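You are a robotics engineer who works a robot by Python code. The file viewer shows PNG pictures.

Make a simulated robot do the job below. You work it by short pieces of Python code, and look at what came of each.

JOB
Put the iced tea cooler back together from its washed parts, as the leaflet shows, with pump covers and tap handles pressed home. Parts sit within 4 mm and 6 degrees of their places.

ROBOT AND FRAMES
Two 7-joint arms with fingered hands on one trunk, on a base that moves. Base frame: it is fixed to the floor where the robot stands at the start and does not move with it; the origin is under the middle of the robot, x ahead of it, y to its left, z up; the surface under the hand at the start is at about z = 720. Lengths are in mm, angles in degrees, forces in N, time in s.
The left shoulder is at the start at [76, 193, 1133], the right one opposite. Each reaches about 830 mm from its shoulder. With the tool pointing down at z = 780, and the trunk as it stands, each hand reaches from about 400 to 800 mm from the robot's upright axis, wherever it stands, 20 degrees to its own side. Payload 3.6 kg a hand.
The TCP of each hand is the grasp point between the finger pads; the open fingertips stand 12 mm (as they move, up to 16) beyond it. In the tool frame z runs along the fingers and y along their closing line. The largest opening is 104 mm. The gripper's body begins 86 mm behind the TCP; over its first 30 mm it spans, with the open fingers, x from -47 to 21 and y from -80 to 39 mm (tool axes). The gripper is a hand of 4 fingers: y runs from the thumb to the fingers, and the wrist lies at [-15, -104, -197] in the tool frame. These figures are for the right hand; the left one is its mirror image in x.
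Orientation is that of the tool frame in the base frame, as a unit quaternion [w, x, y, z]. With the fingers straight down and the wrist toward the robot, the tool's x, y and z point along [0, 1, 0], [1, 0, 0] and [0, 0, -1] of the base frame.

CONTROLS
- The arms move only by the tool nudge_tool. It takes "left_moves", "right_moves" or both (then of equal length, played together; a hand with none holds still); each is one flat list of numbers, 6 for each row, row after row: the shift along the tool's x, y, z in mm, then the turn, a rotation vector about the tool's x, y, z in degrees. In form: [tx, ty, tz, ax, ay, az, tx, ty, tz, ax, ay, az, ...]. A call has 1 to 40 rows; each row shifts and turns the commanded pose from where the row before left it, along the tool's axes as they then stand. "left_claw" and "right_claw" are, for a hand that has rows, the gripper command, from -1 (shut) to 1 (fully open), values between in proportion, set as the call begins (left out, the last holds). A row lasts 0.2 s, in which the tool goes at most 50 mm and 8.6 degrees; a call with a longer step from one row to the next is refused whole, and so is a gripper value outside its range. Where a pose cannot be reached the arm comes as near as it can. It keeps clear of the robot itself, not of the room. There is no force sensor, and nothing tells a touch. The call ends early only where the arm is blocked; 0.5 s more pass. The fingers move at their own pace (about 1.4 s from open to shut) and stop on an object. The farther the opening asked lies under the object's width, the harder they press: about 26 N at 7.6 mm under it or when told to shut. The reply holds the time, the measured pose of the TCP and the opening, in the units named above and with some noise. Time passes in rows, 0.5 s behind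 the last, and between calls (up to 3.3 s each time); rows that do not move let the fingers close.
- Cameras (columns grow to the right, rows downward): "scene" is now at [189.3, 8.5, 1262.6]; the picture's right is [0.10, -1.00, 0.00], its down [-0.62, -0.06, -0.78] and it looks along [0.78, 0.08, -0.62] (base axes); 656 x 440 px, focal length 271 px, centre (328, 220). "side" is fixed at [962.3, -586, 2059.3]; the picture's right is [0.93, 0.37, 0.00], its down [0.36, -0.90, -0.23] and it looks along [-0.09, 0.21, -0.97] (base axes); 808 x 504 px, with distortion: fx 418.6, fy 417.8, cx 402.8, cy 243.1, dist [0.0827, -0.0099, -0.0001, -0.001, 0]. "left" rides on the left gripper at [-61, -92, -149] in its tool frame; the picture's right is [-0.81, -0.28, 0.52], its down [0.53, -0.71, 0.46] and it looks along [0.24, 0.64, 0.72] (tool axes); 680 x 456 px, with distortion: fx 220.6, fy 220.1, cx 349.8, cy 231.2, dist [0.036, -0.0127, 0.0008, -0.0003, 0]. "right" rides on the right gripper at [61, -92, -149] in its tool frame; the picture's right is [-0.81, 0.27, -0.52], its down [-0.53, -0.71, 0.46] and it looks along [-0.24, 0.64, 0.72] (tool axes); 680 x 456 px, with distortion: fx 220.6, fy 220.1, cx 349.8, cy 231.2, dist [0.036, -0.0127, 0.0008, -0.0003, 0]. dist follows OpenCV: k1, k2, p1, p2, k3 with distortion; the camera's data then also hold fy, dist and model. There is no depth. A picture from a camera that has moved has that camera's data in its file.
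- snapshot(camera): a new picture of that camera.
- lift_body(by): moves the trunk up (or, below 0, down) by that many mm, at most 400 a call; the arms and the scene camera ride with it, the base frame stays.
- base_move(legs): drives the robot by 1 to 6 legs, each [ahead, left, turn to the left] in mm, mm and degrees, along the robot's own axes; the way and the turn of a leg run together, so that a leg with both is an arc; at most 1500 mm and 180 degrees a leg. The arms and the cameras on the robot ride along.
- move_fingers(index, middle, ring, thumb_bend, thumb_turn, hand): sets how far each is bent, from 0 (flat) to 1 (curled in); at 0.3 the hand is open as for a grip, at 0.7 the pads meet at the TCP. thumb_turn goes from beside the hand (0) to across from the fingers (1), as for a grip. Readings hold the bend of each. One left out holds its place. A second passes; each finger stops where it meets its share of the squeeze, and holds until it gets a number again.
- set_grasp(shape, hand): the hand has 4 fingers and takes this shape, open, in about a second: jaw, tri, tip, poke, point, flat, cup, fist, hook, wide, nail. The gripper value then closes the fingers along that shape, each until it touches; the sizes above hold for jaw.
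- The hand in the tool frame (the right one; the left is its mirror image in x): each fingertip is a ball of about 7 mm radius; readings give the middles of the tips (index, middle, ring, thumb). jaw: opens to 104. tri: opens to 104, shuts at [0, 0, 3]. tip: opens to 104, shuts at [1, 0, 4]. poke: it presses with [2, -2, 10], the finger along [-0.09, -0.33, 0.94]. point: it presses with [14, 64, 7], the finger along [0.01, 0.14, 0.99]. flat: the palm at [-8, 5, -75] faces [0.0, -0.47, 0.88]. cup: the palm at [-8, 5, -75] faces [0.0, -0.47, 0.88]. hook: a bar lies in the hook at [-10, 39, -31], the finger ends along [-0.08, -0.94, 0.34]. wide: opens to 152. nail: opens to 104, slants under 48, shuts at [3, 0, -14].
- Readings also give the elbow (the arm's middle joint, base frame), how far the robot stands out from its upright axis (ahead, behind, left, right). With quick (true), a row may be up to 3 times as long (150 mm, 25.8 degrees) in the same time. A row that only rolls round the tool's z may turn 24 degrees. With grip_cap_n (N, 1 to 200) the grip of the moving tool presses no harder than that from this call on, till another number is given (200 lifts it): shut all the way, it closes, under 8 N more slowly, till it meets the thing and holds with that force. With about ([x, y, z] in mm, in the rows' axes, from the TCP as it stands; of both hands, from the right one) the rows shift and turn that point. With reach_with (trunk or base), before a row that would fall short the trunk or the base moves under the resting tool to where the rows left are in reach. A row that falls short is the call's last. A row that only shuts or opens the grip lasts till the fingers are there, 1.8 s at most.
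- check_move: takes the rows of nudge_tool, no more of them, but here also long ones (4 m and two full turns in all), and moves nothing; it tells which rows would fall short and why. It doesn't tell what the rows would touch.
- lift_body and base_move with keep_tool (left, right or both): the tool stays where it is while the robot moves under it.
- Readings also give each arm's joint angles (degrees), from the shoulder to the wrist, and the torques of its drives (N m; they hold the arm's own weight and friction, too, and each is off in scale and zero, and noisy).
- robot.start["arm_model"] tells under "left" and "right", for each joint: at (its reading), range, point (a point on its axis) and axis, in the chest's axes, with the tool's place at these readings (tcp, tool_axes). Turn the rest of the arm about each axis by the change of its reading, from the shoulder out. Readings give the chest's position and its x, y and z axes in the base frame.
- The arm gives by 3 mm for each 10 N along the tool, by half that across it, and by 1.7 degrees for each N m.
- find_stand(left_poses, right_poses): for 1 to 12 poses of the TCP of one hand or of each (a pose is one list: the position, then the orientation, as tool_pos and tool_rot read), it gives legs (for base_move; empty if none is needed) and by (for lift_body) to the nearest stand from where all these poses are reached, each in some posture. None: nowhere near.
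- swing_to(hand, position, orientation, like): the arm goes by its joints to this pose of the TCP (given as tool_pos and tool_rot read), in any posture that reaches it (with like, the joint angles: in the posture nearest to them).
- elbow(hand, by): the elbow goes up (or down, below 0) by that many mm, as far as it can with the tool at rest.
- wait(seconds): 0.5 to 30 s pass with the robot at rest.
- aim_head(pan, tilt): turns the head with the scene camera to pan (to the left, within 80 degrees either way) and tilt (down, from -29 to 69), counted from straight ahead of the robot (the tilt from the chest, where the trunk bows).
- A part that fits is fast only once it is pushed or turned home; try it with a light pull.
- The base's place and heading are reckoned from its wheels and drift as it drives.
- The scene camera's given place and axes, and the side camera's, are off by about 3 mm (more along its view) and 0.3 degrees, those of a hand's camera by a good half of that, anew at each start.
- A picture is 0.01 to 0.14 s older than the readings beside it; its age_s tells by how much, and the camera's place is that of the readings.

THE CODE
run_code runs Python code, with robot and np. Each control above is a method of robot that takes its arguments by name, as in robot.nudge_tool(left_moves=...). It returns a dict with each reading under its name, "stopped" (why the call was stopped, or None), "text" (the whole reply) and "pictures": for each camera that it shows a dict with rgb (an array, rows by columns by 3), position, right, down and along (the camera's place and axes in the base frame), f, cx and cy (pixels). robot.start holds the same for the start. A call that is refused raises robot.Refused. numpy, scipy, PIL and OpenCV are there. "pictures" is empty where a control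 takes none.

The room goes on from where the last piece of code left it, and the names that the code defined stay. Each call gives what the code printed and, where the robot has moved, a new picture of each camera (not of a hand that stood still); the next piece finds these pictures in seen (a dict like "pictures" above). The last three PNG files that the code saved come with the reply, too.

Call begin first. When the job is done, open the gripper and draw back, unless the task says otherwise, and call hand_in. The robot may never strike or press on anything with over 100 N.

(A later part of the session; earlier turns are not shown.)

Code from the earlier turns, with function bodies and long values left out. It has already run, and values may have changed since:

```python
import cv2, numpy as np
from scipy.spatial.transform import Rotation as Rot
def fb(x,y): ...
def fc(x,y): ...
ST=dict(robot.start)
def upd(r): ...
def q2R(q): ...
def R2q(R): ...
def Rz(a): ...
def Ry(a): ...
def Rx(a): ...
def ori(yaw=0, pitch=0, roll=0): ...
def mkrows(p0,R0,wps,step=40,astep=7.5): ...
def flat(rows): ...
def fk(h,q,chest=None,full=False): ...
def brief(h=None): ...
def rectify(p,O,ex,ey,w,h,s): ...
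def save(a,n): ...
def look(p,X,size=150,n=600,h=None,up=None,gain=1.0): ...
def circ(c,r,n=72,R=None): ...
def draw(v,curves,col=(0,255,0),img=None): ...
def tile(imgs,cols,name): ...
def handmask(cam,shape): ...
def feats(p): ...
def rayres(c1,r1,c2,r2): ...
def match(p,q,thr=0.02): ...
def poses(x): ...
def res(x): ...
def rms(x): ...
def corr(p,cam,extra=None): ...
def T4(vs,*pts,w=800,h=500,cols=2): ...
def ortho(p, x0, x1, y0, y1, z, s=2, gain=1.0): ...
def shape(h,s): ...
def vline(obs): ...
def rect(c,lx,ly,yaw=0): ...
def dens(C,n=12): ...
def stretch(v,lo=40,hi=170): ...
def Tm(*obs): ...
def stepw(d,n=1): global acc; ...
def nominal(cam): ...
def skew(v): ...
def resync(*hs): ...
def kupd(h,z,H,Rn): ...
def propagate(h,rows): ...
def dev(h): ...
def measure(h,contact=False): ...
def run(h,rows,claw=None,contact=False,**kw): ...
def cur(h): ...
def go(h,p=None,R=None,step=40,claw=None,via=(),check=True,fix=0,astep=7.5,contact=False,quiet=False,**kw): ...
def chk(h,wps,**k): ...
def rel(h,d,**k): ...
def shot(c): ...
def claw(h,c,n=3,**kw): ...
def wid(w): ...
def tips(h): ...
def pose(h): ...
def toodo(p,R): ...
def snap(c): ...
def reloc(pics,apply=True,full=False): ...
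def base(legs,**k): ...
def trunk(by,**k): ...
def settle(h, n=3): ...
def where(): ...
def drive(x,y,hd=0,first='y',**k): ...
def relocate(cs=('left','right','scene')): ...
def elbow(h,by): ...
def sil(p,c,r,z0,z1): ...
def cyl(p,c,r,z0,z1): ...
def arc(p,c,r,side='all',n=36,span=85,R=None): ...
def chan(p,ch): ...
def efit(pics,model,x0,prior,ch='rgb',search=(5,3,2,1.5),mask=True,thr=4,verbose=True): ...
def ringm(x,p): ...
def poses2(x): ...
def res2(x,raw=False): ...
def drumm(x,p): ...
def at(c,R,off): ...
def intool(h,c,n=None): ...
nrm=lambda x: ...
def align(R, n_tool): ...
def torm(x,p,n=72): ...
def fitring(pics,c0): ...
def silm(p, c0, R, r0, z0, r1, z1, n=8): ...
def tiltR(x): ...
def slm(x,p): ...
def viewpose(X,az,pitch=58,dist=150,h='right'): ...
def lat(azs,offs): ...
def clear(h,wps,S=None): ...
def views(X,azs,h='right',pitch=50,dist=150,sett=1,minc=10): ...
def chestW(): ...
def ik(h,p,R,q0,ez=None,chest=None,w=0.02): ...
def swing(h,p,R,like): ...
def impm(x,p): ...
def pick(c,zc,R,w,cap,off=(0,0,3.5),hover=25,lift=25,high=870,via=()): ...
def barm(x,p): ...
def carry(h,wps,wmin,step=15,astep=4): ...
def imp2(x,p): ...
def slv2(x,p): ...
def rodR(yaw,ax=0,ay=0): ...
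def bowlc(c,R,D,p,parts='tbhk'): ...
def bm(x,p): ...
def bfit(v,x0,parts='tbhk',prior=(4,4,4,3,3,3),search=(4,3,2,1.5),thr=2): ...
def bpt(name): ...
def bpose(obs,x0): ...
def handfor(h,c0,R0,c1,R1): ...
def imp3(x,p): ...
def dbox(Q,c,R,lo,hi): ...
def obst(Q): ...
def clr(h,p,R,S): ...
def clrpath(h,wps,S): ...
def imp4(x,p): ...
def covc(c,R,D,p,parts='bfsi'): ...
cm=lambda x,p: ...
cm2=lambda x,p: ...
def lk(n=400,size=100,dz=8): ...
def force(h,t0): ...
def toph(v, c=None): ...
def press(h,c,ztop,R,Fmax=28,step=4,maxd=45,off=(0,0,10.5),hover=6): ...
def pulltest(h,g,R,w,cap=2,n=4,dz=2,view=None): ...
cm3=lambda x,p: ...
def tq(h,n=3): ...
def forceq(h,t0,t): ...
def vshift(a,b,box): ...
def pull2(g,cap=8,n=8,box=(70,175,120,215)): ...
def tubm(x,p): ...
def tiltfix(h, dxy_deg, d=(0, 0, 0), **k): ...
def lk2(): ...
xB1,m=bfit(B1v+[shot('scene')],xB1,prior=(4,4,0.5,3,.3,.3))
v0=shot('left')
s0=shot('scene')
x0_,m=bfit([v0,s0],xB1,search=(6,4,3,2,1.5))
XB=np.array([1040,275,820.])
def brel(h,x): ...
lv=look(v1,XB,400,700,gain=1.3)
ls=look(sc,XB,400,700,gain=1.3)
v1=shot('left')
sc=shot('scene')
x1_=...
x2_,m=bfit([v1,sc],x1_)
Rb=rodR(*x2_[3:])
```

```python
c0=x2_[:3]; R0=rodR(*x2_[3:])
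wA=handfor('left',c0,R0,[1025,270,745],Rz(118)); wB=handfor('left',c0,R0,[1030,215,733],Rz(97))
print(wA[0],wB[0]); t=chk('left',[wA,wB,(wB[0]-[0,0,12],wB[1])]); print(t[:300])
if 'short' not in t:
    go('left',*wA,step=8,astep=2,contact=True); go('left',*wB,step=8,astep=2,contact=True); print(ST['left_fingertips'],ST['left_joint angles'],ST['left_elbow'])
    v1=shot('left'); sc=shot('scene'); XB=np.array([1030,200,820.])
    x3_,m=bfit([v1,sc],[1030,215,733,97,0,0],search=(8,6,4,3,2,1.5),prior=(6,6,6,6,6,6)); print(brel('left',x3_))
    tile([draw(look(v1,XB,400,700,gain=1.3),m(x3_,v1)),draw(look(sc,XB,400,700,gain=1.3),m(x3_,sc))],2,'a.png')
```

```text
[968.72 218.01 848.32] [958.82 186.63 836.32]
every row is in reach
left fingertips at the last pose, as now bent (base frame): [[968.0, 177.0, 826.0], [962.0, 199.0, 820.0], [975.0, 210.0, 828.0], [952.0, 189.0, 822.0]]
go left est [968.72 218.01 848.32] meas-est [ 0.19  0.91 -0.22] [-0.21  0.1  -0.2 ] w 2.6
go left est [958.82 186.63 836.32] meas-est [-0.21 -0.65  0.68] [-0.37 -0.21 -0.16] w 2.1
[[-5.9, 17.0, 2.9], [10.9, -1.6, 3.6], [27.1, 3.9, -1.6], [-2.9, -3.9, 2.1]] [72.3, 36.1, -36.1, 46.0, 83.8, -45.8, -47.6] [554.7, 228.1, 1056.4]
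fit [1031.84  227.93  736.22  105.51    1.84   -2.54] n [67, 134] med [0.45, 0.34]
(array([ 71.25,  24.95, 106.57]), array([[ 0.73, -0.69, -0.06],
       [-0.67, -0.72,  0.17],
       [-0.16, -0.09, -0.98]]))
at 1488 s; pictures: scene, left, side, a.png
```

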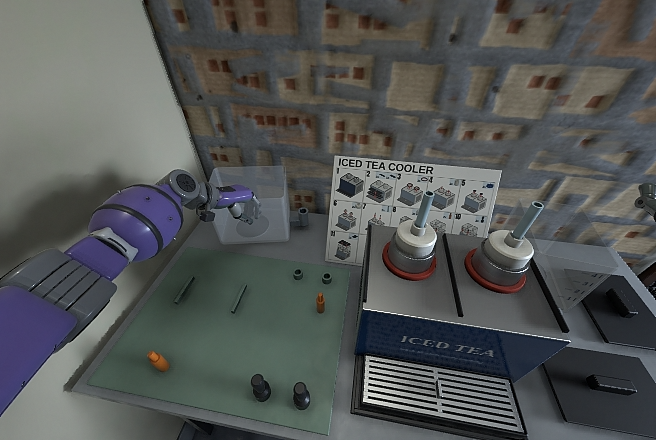

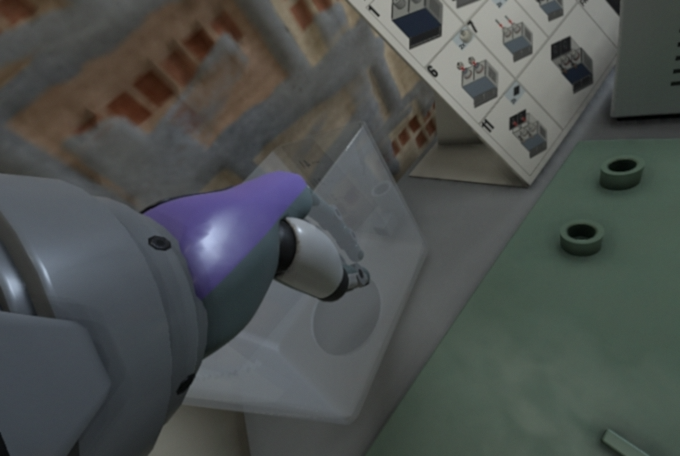

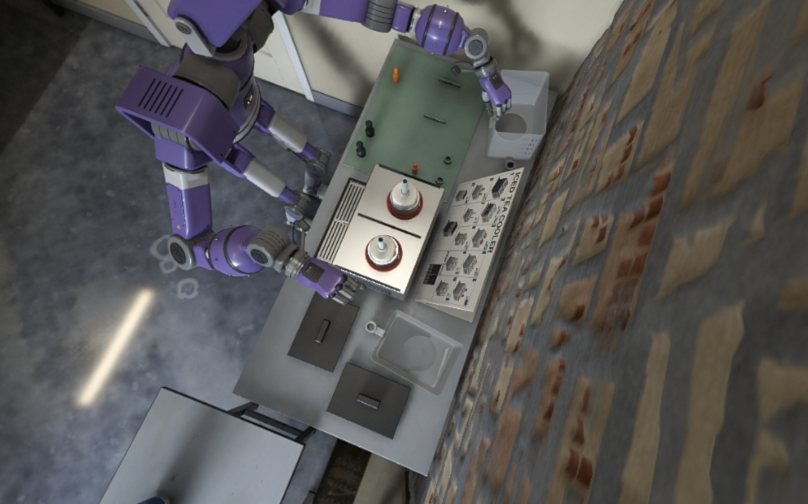

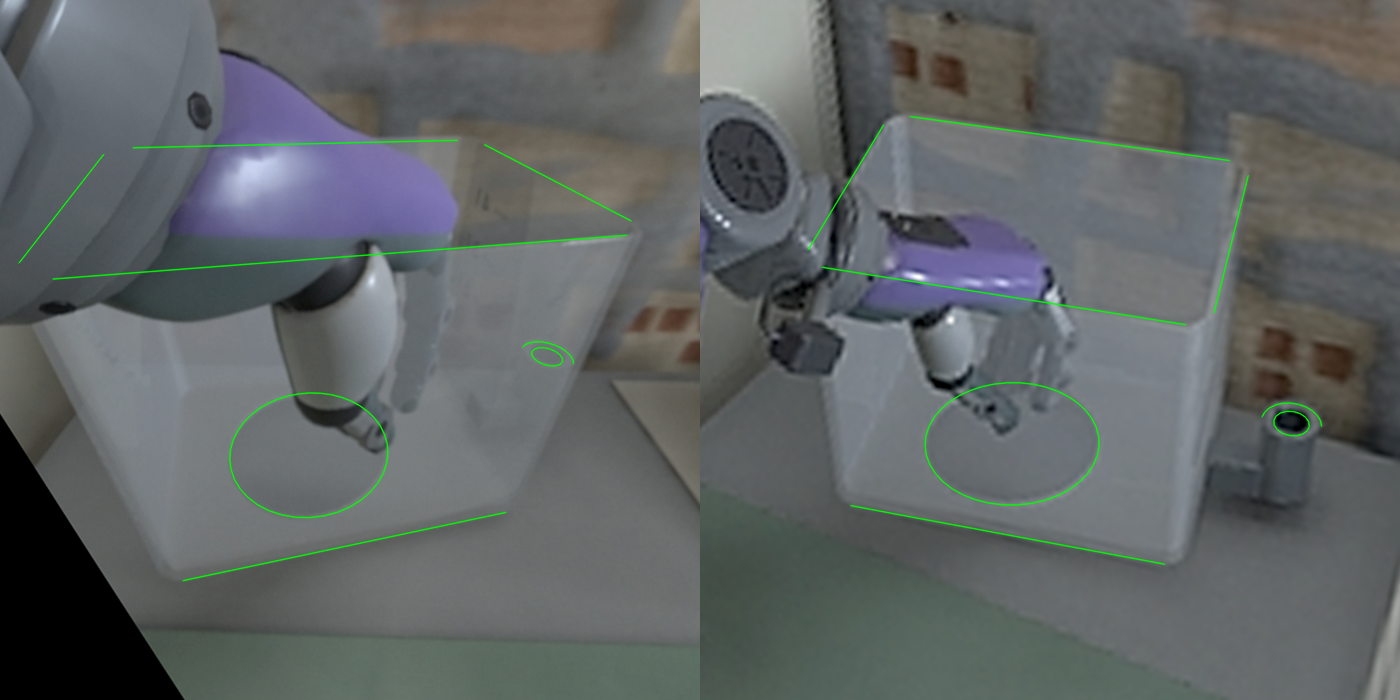

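```python
c0=x3_[:3]; R0=rodR(*x3_[3:])
wA=handfor('left',c0,R0,[1030,222,723],Rz(103))
go('left',*wA,step=4,astep=1.5,contact=True)
rel('left',[0,0,-4],step=2,contact=True)
claw('left',wid(50),6,contact=True); print(ST['left_fingertips'])
rel('left',[0,0,50],step=8); rel('left',[0,0,60],step=15)
go('left',[900,220,980],ori(10,22),step=25,astep=5); settle('left',2); v1=shot('left'); sc=shot('scene')
xB1,m=bfit([v1,sc],[1030,222,720.5,103,0,0],prior=(6,6,0.5,6,.3,.3),search=(8,6,4,3,2,1.5))
tile([draw(look(v1,XB,400,700,gain=1.3),m(xB1,v1)),draw(look(sc,XB,400,700,gain=1.3),m(xB1,sc))],2,'a.png')
```

```text
go left est [959.92 187.03 827.51] meas-est [-0.61 -1.05  0.88] [ 0.02 -0.27 -0.22] w 2.1
go left est [959.92 187.03 823.51] meas-est [-0.81 -1.15  1.98] [-0.14 -0.21 -0.13] w 2.1
[[-6.3, 45.5, 4.2], [10.6, 31.7, 3.2], [27.3, 33.0, -0.4], [-0.6, -33.2, 2.9]]
go left est [959.43 186.59 873.03] meas-est [-0.22 -0.21 -0.24] [-0.03 -0.1  -0.08] w 50.3
go left est [959.85 186.88 931.9 ] meas-est [ 0.47  0.29 -1.21] [-0.02 -0.07 -0.05] w 50.3
go left est [900.13 220.22 981.75] meas-est [0.09 0.11 1.15] [-0.04 -0.12 -0.12] w 50.3
fit [1029.1   222.74  720.89  103.85   -0.05   -0.08] n [111, 127] med [0.3, 0.3]
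at 1504 s; pictures: scene, left, side, a.png
```

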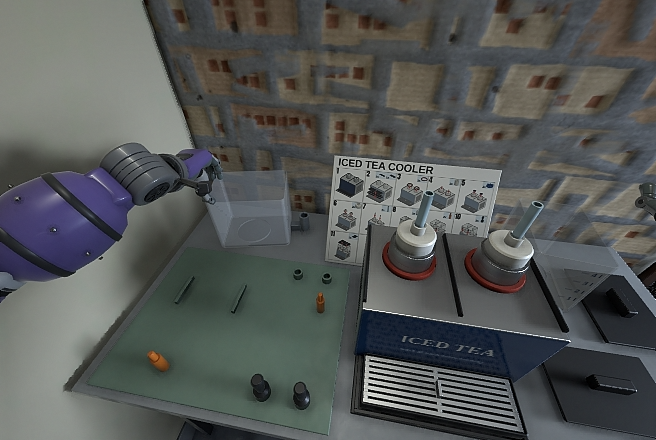

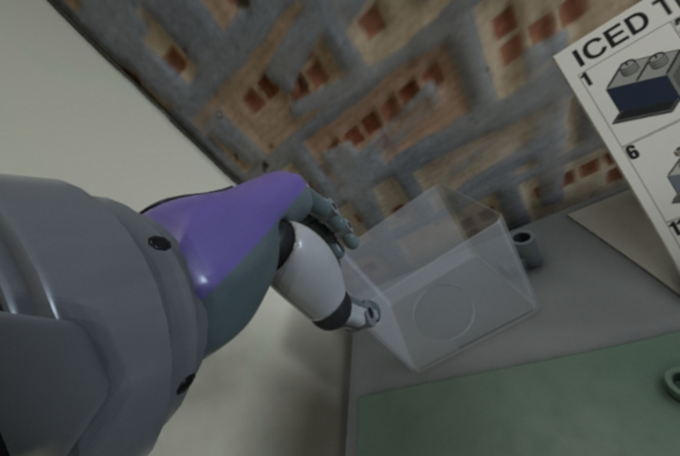

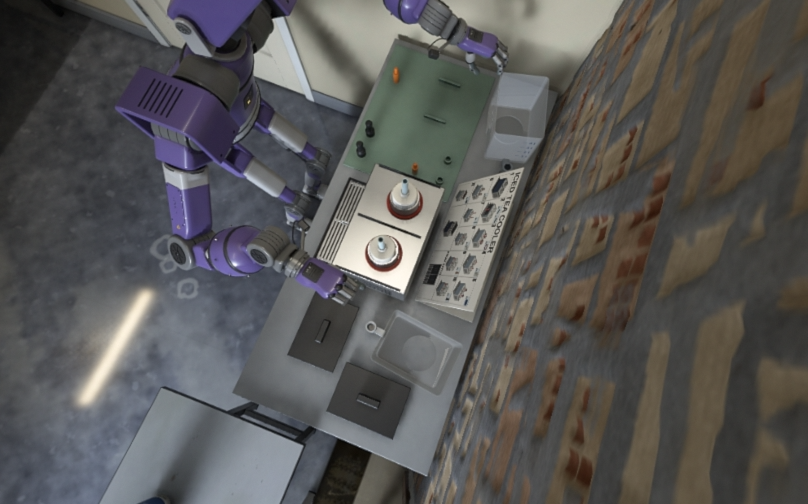

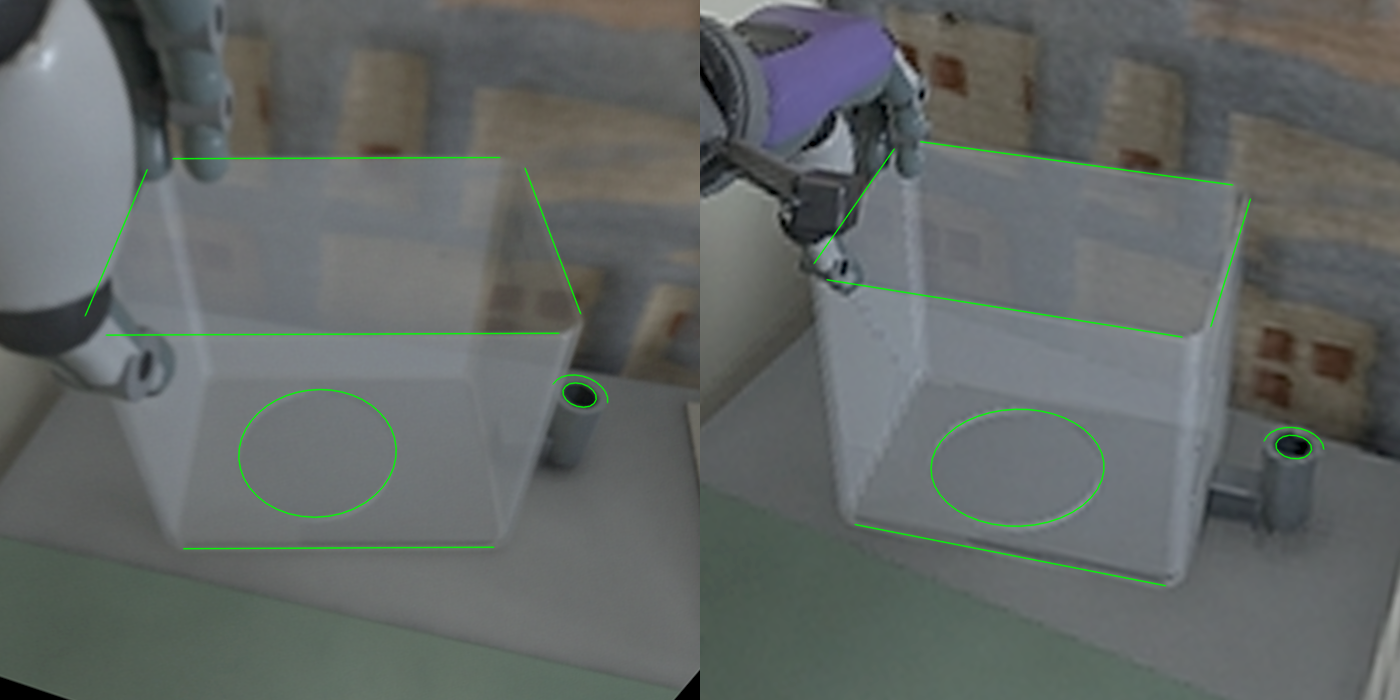

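```python
shape('left','tri'); claw('left',wid(44),4)
cB=np.r_[xB1[:2],720.5]; RB=Rz(xB1[3]); Rg=ori(xB1[3]-90,18)
g=at(cB+RB@[-20,72,177-30],Rg,[0,0,3.5]); print(g)
go('left',g+[0,0,70],Rg,step=25); settle('left',1)
go('left',g,Rg,step=10,contact=True)
claw('left',-1,8,grip_cap_n=200,contact=True); print(ST['left_gripper_width'],ST['left_fingertips'],dev('left'))
v0=shot('left'); s0=shot('scene'); x0_,m=bfit([v0,s0],xB1,search=(6,4,3,2,1.5))
rel('left',[0,0,8],step=2,contact=True); print(ST['left_gripper_width'],ST['left_fingertips'])
v1=shot('left'); sc=shot('scene'); x1_,m=bfit([v1,sc],x0_+[0,0,6,0,0,0],search=(8,6,4,3,2,1.5),prior=(8,8,8,8,8,8))
tile([draw(look(v1,XB,400,700,gain=1.3),m(x1_,v1)),draw(look(sc,XB,400,700,gain=1.3),m(x1_,sc))],2,'a.png')
print(brel('left',x1_))
```

```text
[962.93 185.82 870.83]
go left est [962.74 185.54 941.11] meas-est [-0.33 -0.48  0.48] [-0.04  0.03  0.09] w 44.4
go left est [962.93 185.82 870.83] meas-est [ 0.07 -0.77  0.07] [-0.04 -0.14  0.19] w 44.4
0.0 [[-8.4, 2.9, 3.7], [9.6, 4.8, 2.1], [24.3, -5.9, -65.1], [-0.1, -8.8, 2.0]] (array([ 0.28,  0.43, -1.73]), array([-0.25,  0.17,  0.24]))
fit [1029.8   223.58  720.48  103.35    0.03   -0.31] n [89, 119] med [0.27, 0.54]
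go left est [962.93 185.82 878.83] meas-est [ 2.17 -0.68 -1.33] [-0.04  0.44  0.29] w 0.0
0.0 [[-8.9, 2.4, 4.1], [8.8, 3.9, 3.0], [24.9, -4.5, -65.7], [-0.1, -8.8, 2.0]]
fit [1022.39  216.68  727.49   99.33   -0.24    2.55] n [92, 132] med [0.3, 0.54]
(array([ 15.72,  15.17, 164.05]), array([[ 1.  ,  0.08, -0.01],
       [ 0.08, -0.93,  0.35],
       [ 0.02, -0.35, -0.94]]))
at 1516 s; pictures: scene, left, side, a.png
```

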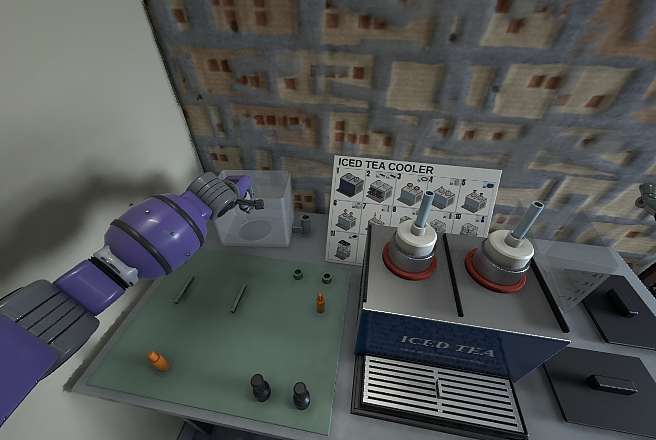

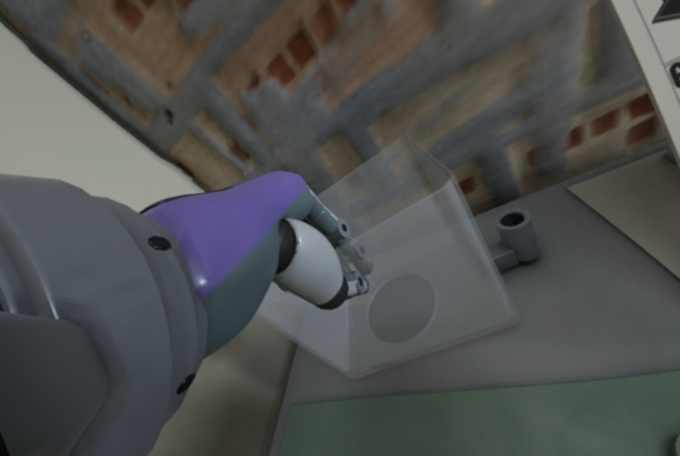

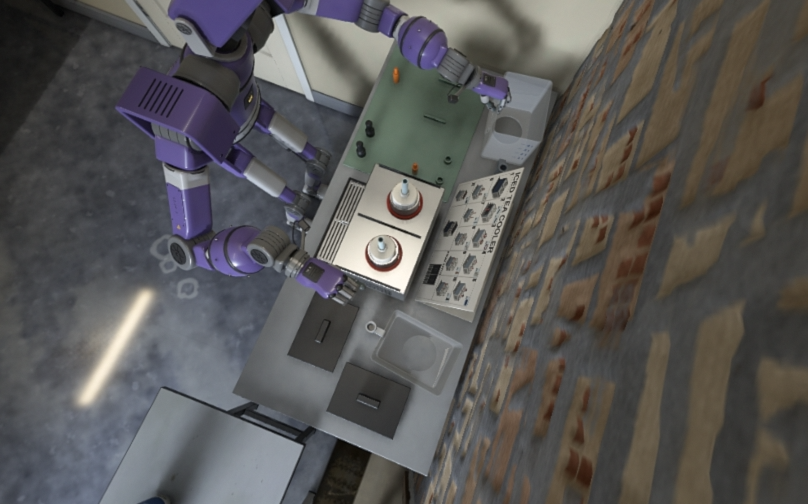

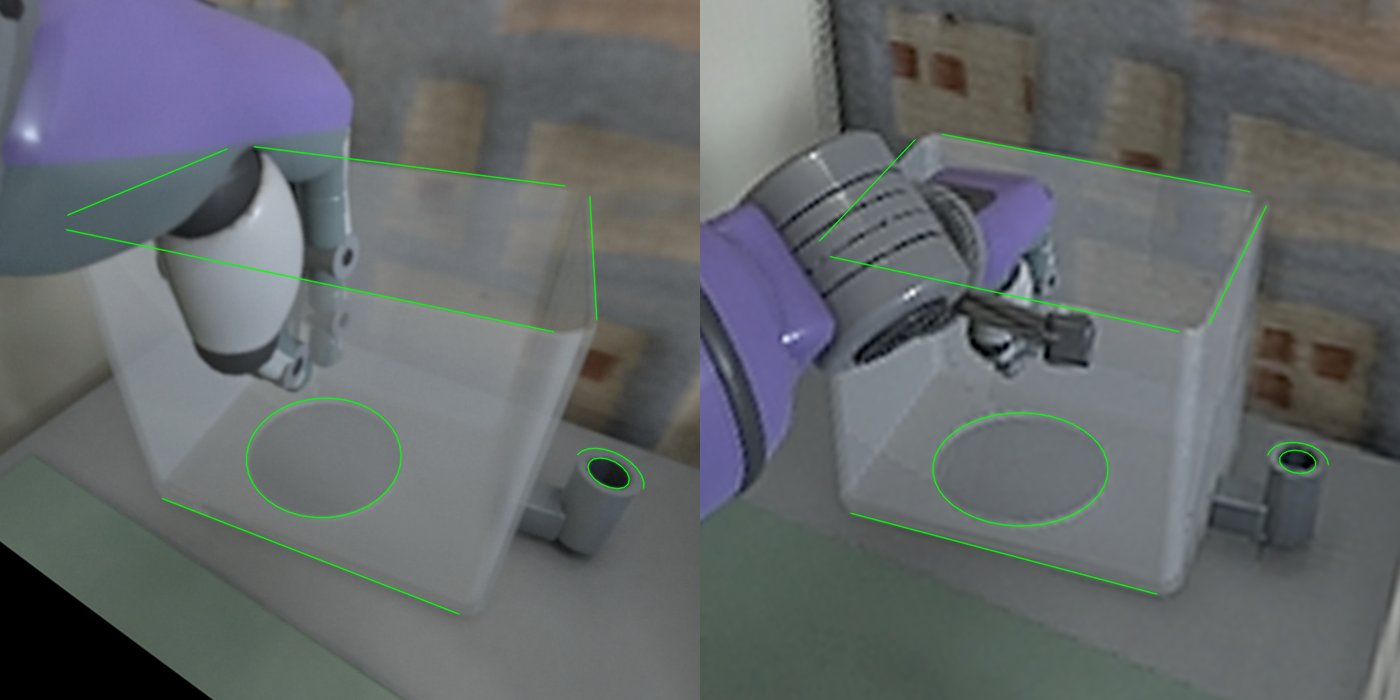

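```python
def btrack(h,rel_,cams=('left','scene'),search=(5,3,2,1.5),show=None,prior=(4,4,4,3,3,3)):
    p,R=cur(h); c=p+R@rel_[0]; Rb=R@rel_[1]; yaw=np.degrees(np.arctan2(Rb[1,0],Rb[0,0])); t=np.degrees(Rot.from_matrix(Rb@Rz(-yaw)).as_rotvec())
    vs=[shot(k) for k in cams]; x,m=bfit(vs,[*c,yaw+t[2],t[0],t[1]],search=search,prior=prior); r=brel(h,x)
    print('   in tool',r[0],'rot change',np.degrees(Rot.from_matrix(r[1]@rel_[1].T).as_rotvec()),[ST[h+'_fingertips'][i] for i in(0,1,3)])
    if show: tile([draw(look(v,x[:3]+[0,0,90],420,530,gain=1.3),m(x,v)) for v in vs],len(vs),show)
    return x,r
rl=brel('left',x1_)
rel('left',[0,0,18],step=3,contact=True); x,rl=btrack('left',rl)
upd(robot.wait(seconds=10)); x,rl=btrack('left',rl)
for i in range(2):
    rel('left',[-25,0,0],step=25,contact=True,quiet=True); rel('left',[0,25,15],step=30,contact=True,quiet=True); rel('left',[25,-25,-15],step=40,contact=True,quiet=True)
x,rl=btrack('left',rl,show='a.png')
```

```text
go left est [962.93 185.82 896.83] meas-est [ 0.87 -0.87 -0.43] [0.   0.28 0.12] w 0.0
fit [1027.8   209.33  732.69   98.77   -2.44    4.73] n [58, 106] med [0.53, 0.58]
   in tool [  7.29  14.53 177.3 ] rot change [ 2.64 -1.73 -0.03] [[-9.2, 1.4, 2.8], [8.2, 6.5, 3.3], [1.9, -9.9, 2.0]]
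fit [1017.55  214.63  744.19  101.81   -2.15    3.08] n [88, 136] med [0.28, 0.55]
   in tool [ 14.9    9.83 163.69] rot change [-1.6   1.05 -2.87] [[-7.0, 3.0, 4.4], [8.4, 3.3, 2.5], [-1.3, -9.7, 2.4]]
fit [1019.91  217.38  741.6    98.12   -0.68    4.89] n [70, 134] med [0.32, 0.62]
   in tool [ 17.    11.83 167.06] rot change [1.38 0.35 4.06] [[-7.5, 1.5, 3.4], [10.6, 5.4, 2.4], [1.1, -10.0, 2.2]]
at 1534 s; pictures: scene, left, side, a.png
```

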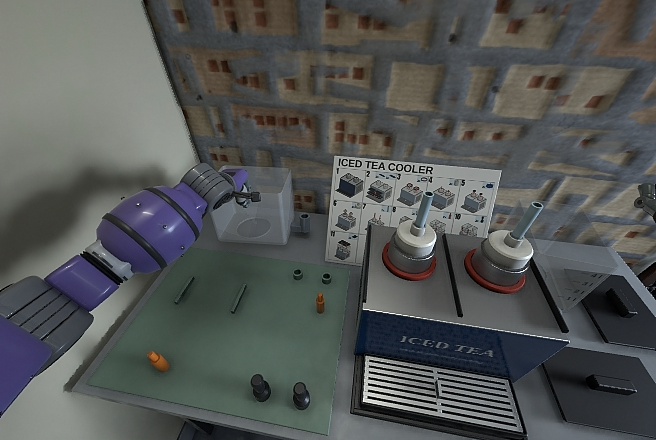

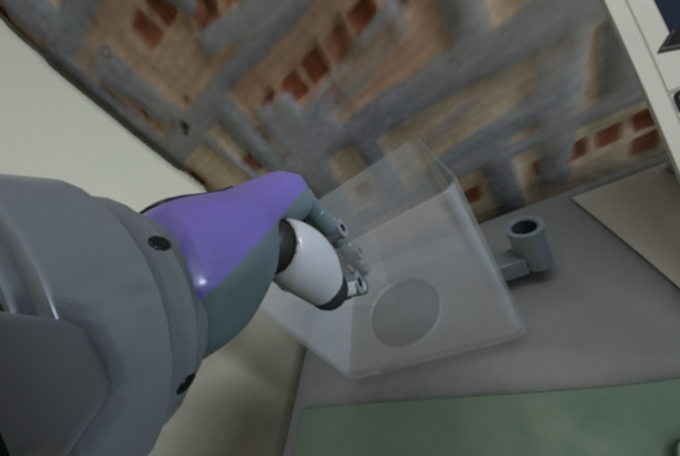

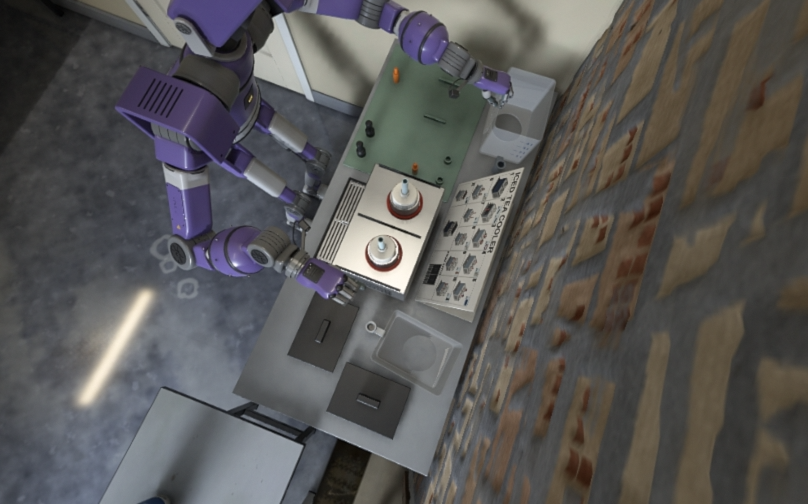

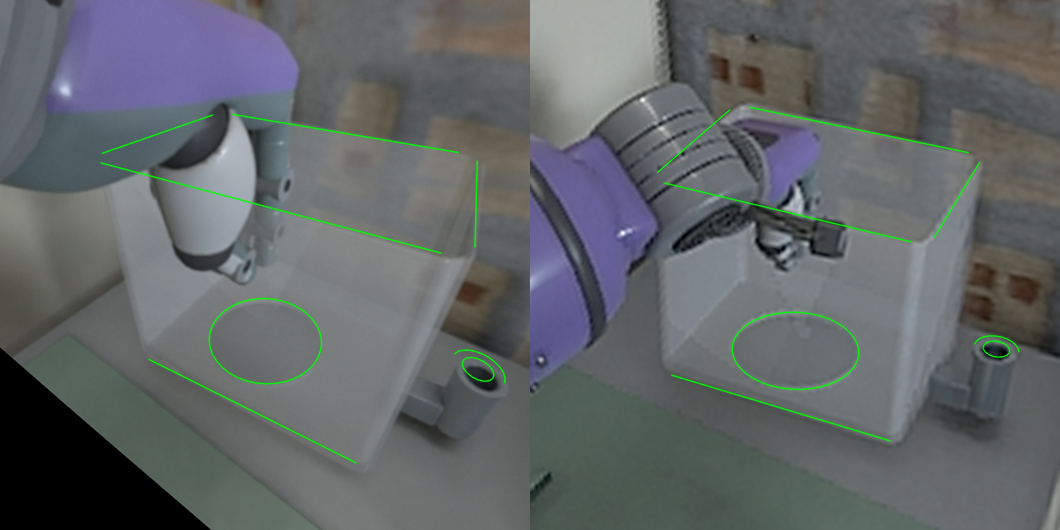

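```python
def darkspot(v,u0,v0,r=30):
    g=cv2.GaussianBlur(cv2.cvtColor(v['rgb'],cv2.COLOR_RGB2GRAY).astype(np.float32),(0,0),3); s=g[v0-r:v0+r,u0-r:u0+r]; j,i=np.unravel_index(s.argmin(),s.shape); return u0-r+i,v0-r+j
for i in range(16):
    r=upd(robot.wait(seconds=0.5+0.07*(i%3))); v=robot.snapshot(camera='left')['pictures']['left']; print(r['clock'],darkspot(v,522,226),[ST['left_fingertips'][k][1] for k in(0,1,3)])
```

```text
1534.2 (np.int64(535), np.int64(237)) [0.4, 5.4, -9.8]
1534.8 (np.int64(535), np.int64(236)) [0.8, 5.4, -9.8]
1535.4 (np.int64(535), np.int64(235)) [1.7, 5.4, -9.6]
1535.9 (np.int64(535), np.int64(235)) [0.9, 5.4, -9.6]
1536.5 (np.int64(516), np.int64(221)) [1.4, 4.4, -9.5]
1537.1 (np.int64(518), np.int64(220)) [1.4, 4.4, -9.5]
1537.6 (np.int64(518), np.int64(220)) [1.4, 4.4, -9.5]
1538.2 (np.int64(518), np.int64(220)) [1.4, 4.4, -9.5]
1538.8 (np.int64(517), np.int64(220)) [1.4, 4.4, -9.5]
1539.3 (np.int64(517), np.int64(221)) [2.1, 3.3, -9.5]
1540.0 (np.int64(533), np.int64(230)) [1.8, 5.1, -9.5]
1540.5 (np.int64(521), np.int64(224)) [2.2, 4.5, -9.5]
1541.1 (np.int64(529), np.int64(230)) [0.9, 4.3, -9.5]
1541.7 (np.int64(525), np.int64(229)) [2.6, 4.3, -9.5]
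1542.3 (np.int64(527), np.int64(229)) [2.6, 4.3, -9.5]
1542.8 (np.int64(523), np.int64(225)) [1.8, 4.3, -9.5]
at 1543 s; pictures: scene, side
```

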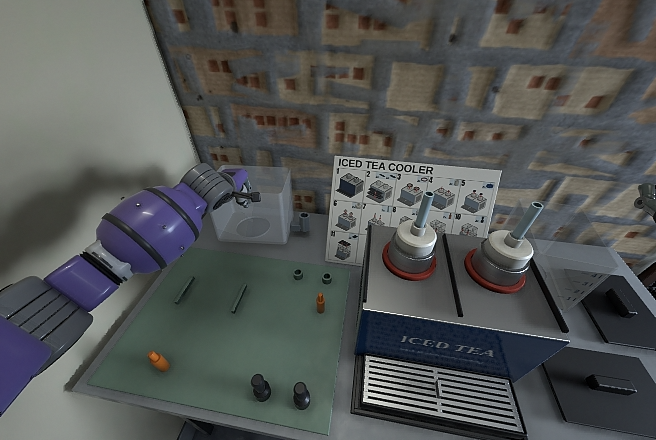

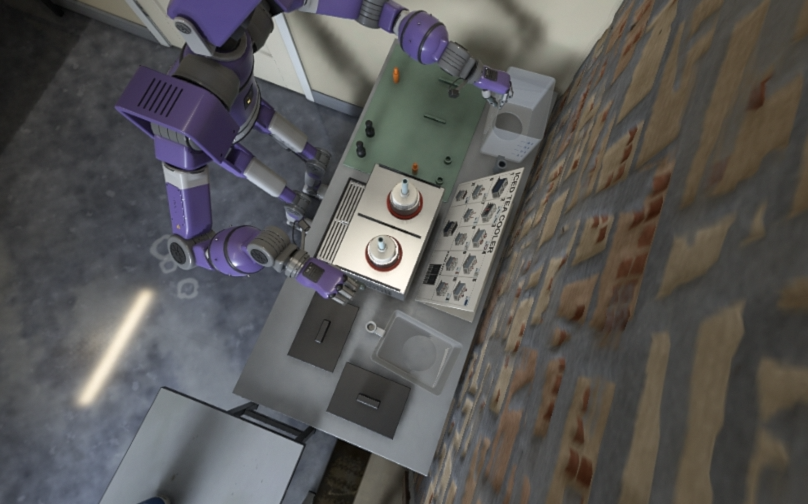

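```python
def smooth(h,p1,R1_,n=30,check=True,via=None):
    p0,R0=cur(h); p1=np.array(p1,float); rv=Rot.from_matrix(R0.T@R1_).as_rotvec()
    if check:
        t=robot.check_move(**{h+'_moves':flat(mkrows(p0,R0,[(p1,R1_)],step=60,astep=10))})['text']
        if 'would fall short' in t: print(t); raise RuntimeError('short')
    u=np.arange(1,n+1)/n; s=u-np.sin(2*np.pi*u)/(2*np.pi)
    wps=[(p0+(p1-p0)*k,R0@Rot.from_rotvec(rv*k).as_matrix()) for k in s]
    rows=mkrows(p0,R0,wps,step=49,astep=8.4); assert len(rows)==n
    r=run(h,rows,None,True); print('smooth',cur(h)[0],dev(h)[0],ST[h+'_joint angles'],ST[h+'_elbow'],ST['stands out'],[ST[h+'_fingertips'][i] for i in(0,1,3)]); return r
def bhand(rl,c,yaw):
    R=Rz(yaw)@rl[1].T; return np.array(c,float)-R@rl[0],R
def bavg(h,rl,n=3,**k):
    cs=[];Rs=[]
    for i in range(n):
        upd(robot.wait(seconds=0.8)); x,r=btrack(h,rl,**k); cs.append(r[0]); Rs.append(r[1])
    r=(np.mean(cs,0),Rot.from_matrix(Rs).mean().as_matrix()); return r
upd(robot.wait(seconds=8)); rl=bavg('left',rl); print(rl)
W=[bhand(rl,*a) for a in (([1010,210,770],95),([900,170,800],60),([830,60,860],10),([818,20,1110],0.6),([818,-221.6,1110],0.6),([818,-221.6,920],0.6))]
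for w in W: print(w[0])
p,R=cur('left'); print(robot.check_move(left_moves=flat(mkrows(p,R,W,step=90,astep=12)))['text'][:500])
```

```text
fit [1019.86  220.94  745.82   99.26    0.13    3.8 ] n [82, 130] med [0.25, 0.48]
   in tool [ 20.47  13.9  163.3 ] rot change [-1.28  0.92 -0.86] [[-6.5, 2.1, 4.2], [10.4, 4.6, 1.7], [0.4, -9.5, 2.2]]
fit [1019.85  221.01  745.85   99.36    0.11    3.72] n [81, 131] med [0.21, 0.49]
   in tool [ 20.53  13.92 163.27] rot change [-1.35  0.92 -0.97] [[-6.5, 2.1, 4.2], [10.4, 4.6, 1.7], [0.4, -9.5, 2.2]]
fit [1019.97  220.86  745.65   98.12    0.53    4.01] n [86, 125] med [0.2, 0.47]
   in tool [ 20.37  13.93 163.49] rot change [-1.15  0.9   0.34] [[-6.5, 2.1, 4.2], [10.4, 4.6, 1.7], [1.3, -10.1, 2.1]]
(array([ 20.46,  13.91, 163.35]), array([[ 1.  ,  0.09, -0.02],
       [ 0.09, -0.93,  0.37],
       [ 0.01, -0.37, -0.93]]))
[940.85 180.21 917.06]
[826.27 185.26 947.06]
[ 794.29  126.29 1007.06]
[ 793.6    91.23 1257.06]
[ 793.6  -150.37 1257.06]
[ 793.6  -150.37 1067.06]
every row is in reach
left fingertips at the last pose, as now bent (base frame): [[786.0, -152.0, 1065.0], [803.0, -151.0, 1068.0], [816.0, -117.0, 1127.0], [793.0, -139.0, 1063.0]]
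at 1553 s; pictures: scene, side
```

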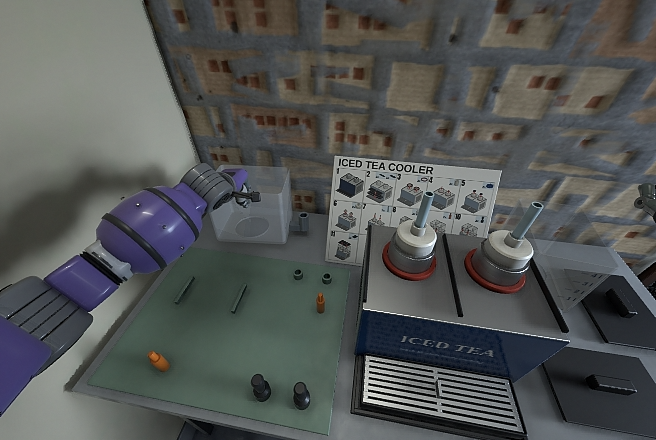

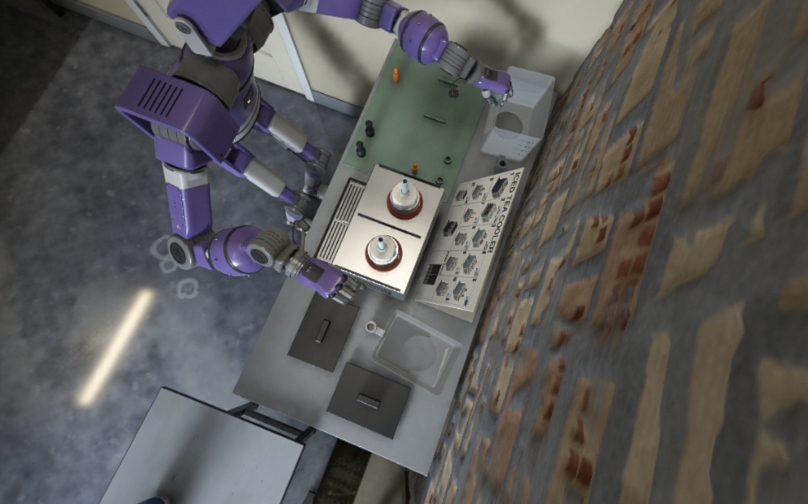

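```python
smooth('left',*W[0],n=15)
smooth('left',*W[1],n=30); x,r=btrack('left',rl)
smooth('left',*W[2],n=33); x,r=btrack('left',rl,show='a.png')
```

```text
smooth [940.85 180.21 917.06] [-0.67  0.19  0.74] [59.3, 45.7, -35.8, 90.6, 17.3, -50.7, 46.7] [497.3, 268.0, 1040.7] [686.0, 260.0, 482.0, 495.0] [[-6.5, 2.1, 4.2], [9.9, 4.9, 3.4], [1.3, -10.1, 2.1]]
smooth [826.27 185.26 947.06] [-0.86  0.93  1.84] [56.1, 78.1, -46.5, 103.8, 84.4, -20.8, -7.4] [404.3, 356.2, 1152.0] [577.0, 260.0, 560.0, 495.0] [[-7.2, 1.1, 4.3], [7.4, 3.3, 2.9], [0.0, -9.4, 2.3]]
fit [898.33 164.99 794.77  56.65   0.6    1.56] n [61, 124] med [0.36, 0.47]
   in tool [ 15.32  12.52 168.53] rot change [ 1.73 -1.38  3.02] [[-7.2, 1.1, 4.3], [7.4, 3.3, 2.9], [0.0, -9.4, 2.3]]
smooth [ 794.29  126.29 1007.06] [-0.66 -2.21  0.04] [70.3, 61.4, -38.0, 82.8, 123.1, -74.2, -67.6] [479.3, 319.2, 1117.3] [552.0, 260.0, 546.0, 495.0] [[-9.1, 3.3, 3.7], [8.2, 3.8, 1.9], [-0.9, -10.2, 3.0]]
fit [830.68  63.25 856.15  11.54   1.35  -0.44] n [76, 137] med [0.5, 0.3]
   in tool [ 22.03   9.75 165.8 ] rot change [ 1.15  1.31 -1.16] [[-9.1, 3.3, 3.7], [8.2, 3.8, 1.9], [-0.9, -10.2, 3.0]]
at 1570 s; pictures: scene, left, side, a.png
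```

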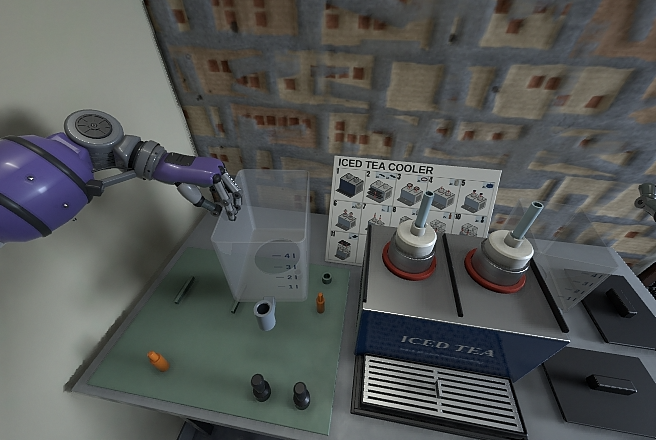

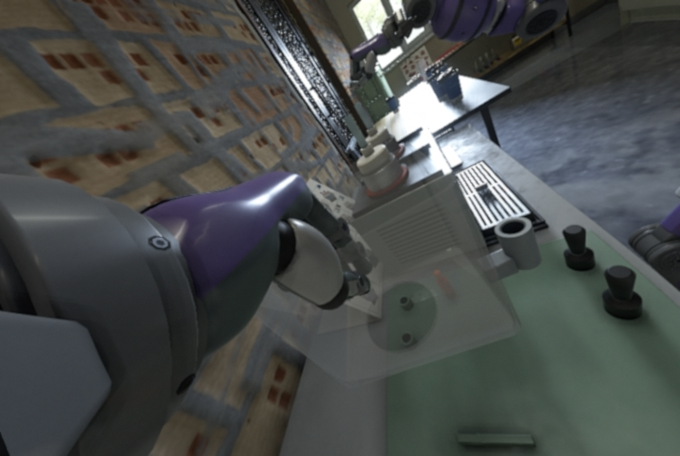

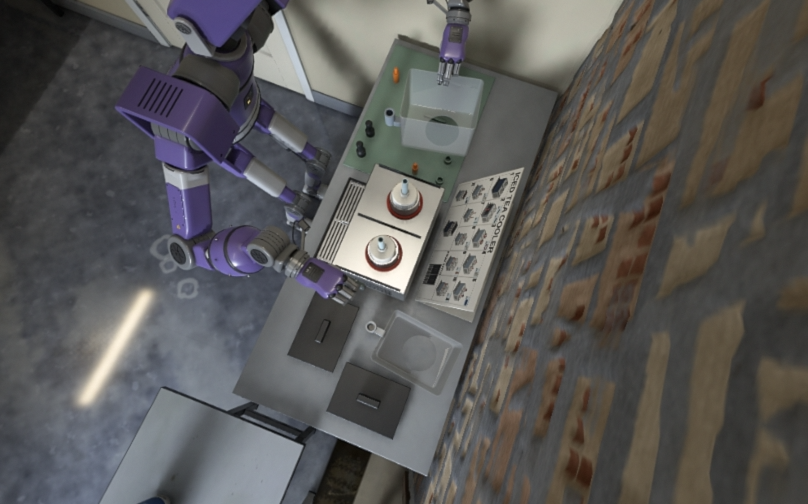

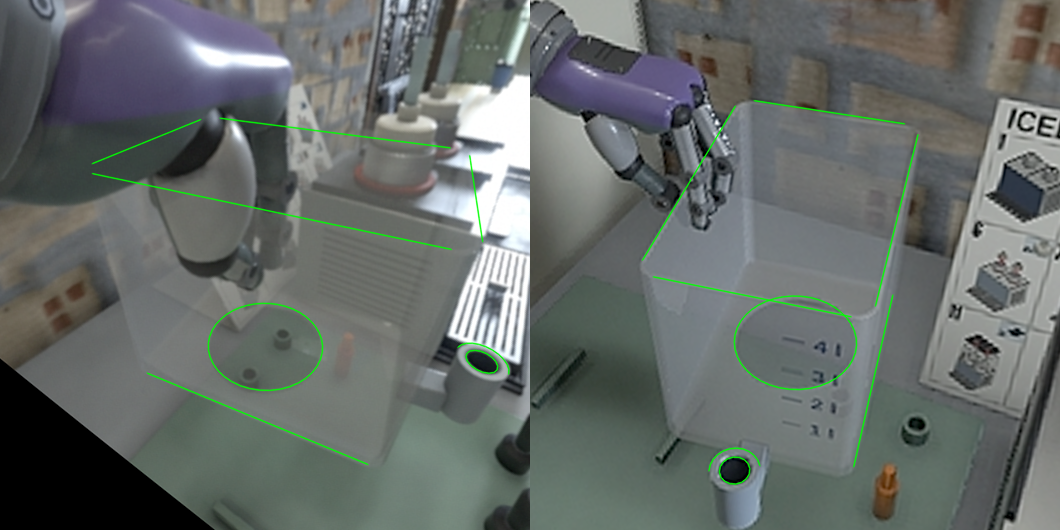

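```python
rl=bavg('left',r,n=2)
smooth('left',*bhand(rl,[818,20,1112],0.6),n=33)
upd(robot.aim_head(pan=-5,tilt=32))
rl=bavg('left',rl,n=2,show='a.png')
```

```text
fit [831.76  63.52 856.68  11.36   1.41  -0.81] n [76, 130] med [0.41, 0.28]
   in tool [ 23.13   9.97 165.3 ] rot change [-0.03  0.28  0.3 ] [[-9.1, 3.3, 3.7], [8.2, 3.8, 1.9], [0.4, -10.4, 2.9]]
fit [831.97  63.13 856.6   11.17   1.39  -0.82] n [79, 134] med [0.39, 0.27]
   in tool [ 23.23  10.34 165.53] rot change [-0.05  0.21  0.48] [[-9.1, 3.3, 3.7], [8.2, 3.8, 1.9], [0.4, -10.4, 2.9]]
smooth [ 795.5    92.03 1261.36] [ 1.24 -0.67  1.14] [110.7, 46.2, -39.7, 64.8, 123.3, -102.4, -46.9] [572.9, 270.0, 1223.9] [571.0, 260.0, 497.0, 495.0] [[-9.0, 2.0, 4.4], [9.0, 4.2, 2.9], [0.1, -10.3, 2.9]]
fit [ 819.41   20.71 1110.82   -2.24    0.64   -0.82] n [53, 126] med [0.55, 0.25]
   in tool [ 24.69   9.17 166.21] rot change [ 0.71 -0.31  2.92] [[-9.0, 2.0, 4.4], [9.0, 4.2, 2.9], [0.1, -10.3, 2.9]]
fit [ 818.61   20.71 1110.81   -1.74    0.66   -0.33] n [54, 126] med [0.42, 0.25]
   in tool [ 23.89   9.09 166.23] rot change [ 0.74 -0.56  2.27] [[-9.0, 2.0, 4.4], [9.0, 4.2, 2.9], [0.1, -10.3, 2.9]]
at 1581 s; pictures: scene, left, side, a.png
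```

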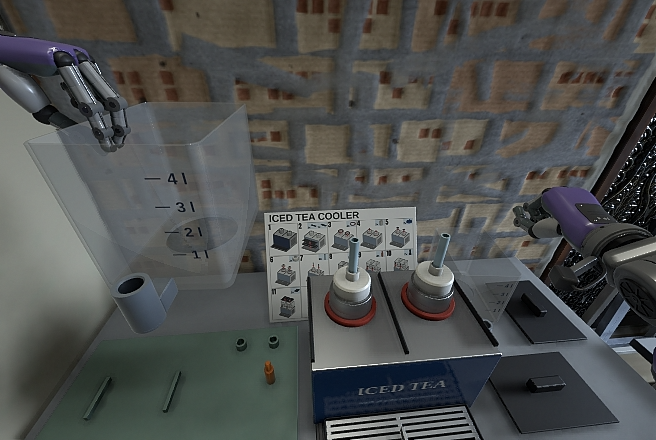

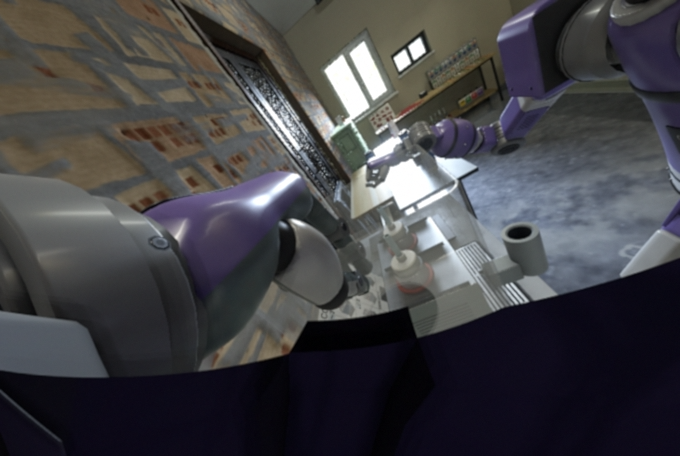

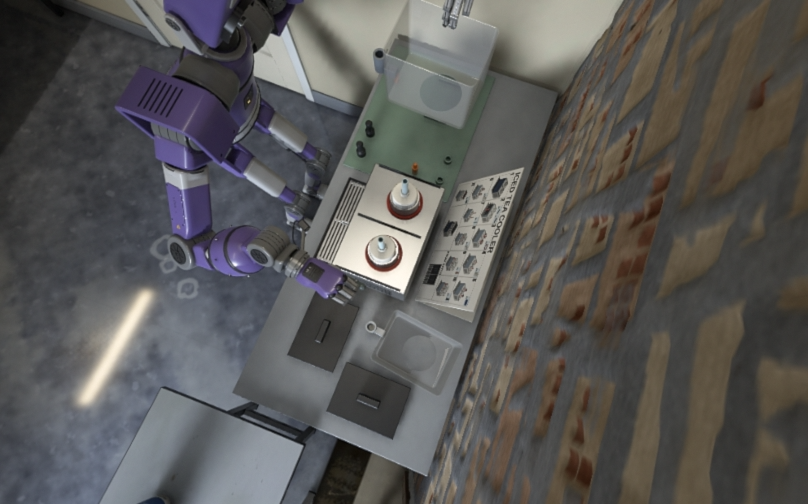

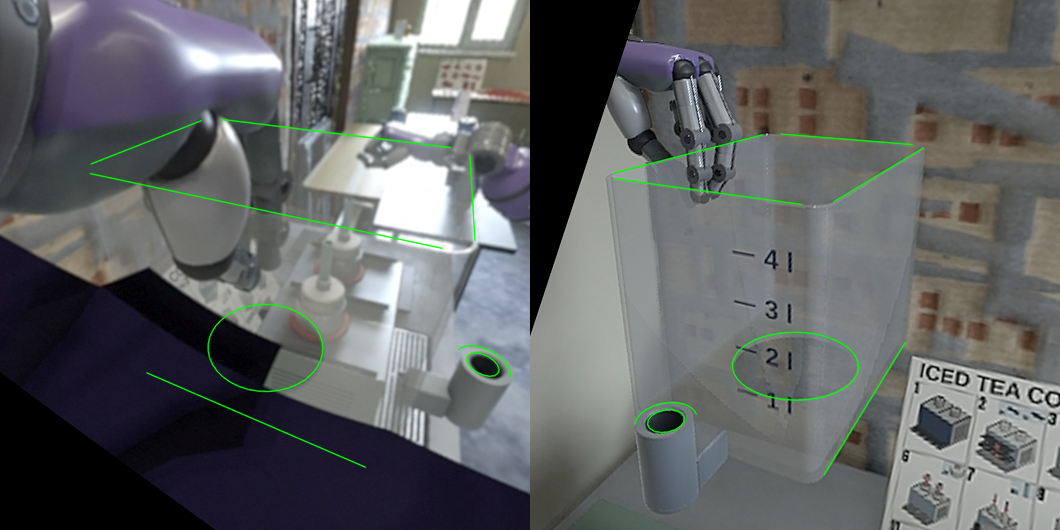

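```python
smooth('left',*bhand(rl,[818,-221.3,1112],0.6),n=33)
upd(robot.wait(seconds=1.5)); x,r=btrack('left',rl,show='a.png')
```

```text
smooth [ 792.73 -149.34 1261.95] [1.26 1.11 0.04] [111.0, 28.0, -48.0, 83.4, 111.0, -76.3, -22.7] [631.2, 186.1, 1220.5] [562.0, 260.0, 399.0, 495.0] [[-9.0, 2.0, 4.4], [9.0, 4.2, 2.9], [0.1, -10.3, 2.9]]
fit [ 820.39 -222.34 1113.01    1.82   -0.83   -0.48] n [80, 112] med [0.51, 0.45]
   in tool [ 26.49  10.79 165.71] rot change [-0.95  0.81 -0.93] [[-8.5, 2.1, 4.1], [9.0, 4.2, 2.9], [0.1, -10.3, 2.9]]
at 1589 s; pictures: scene, left, side, a.png
```

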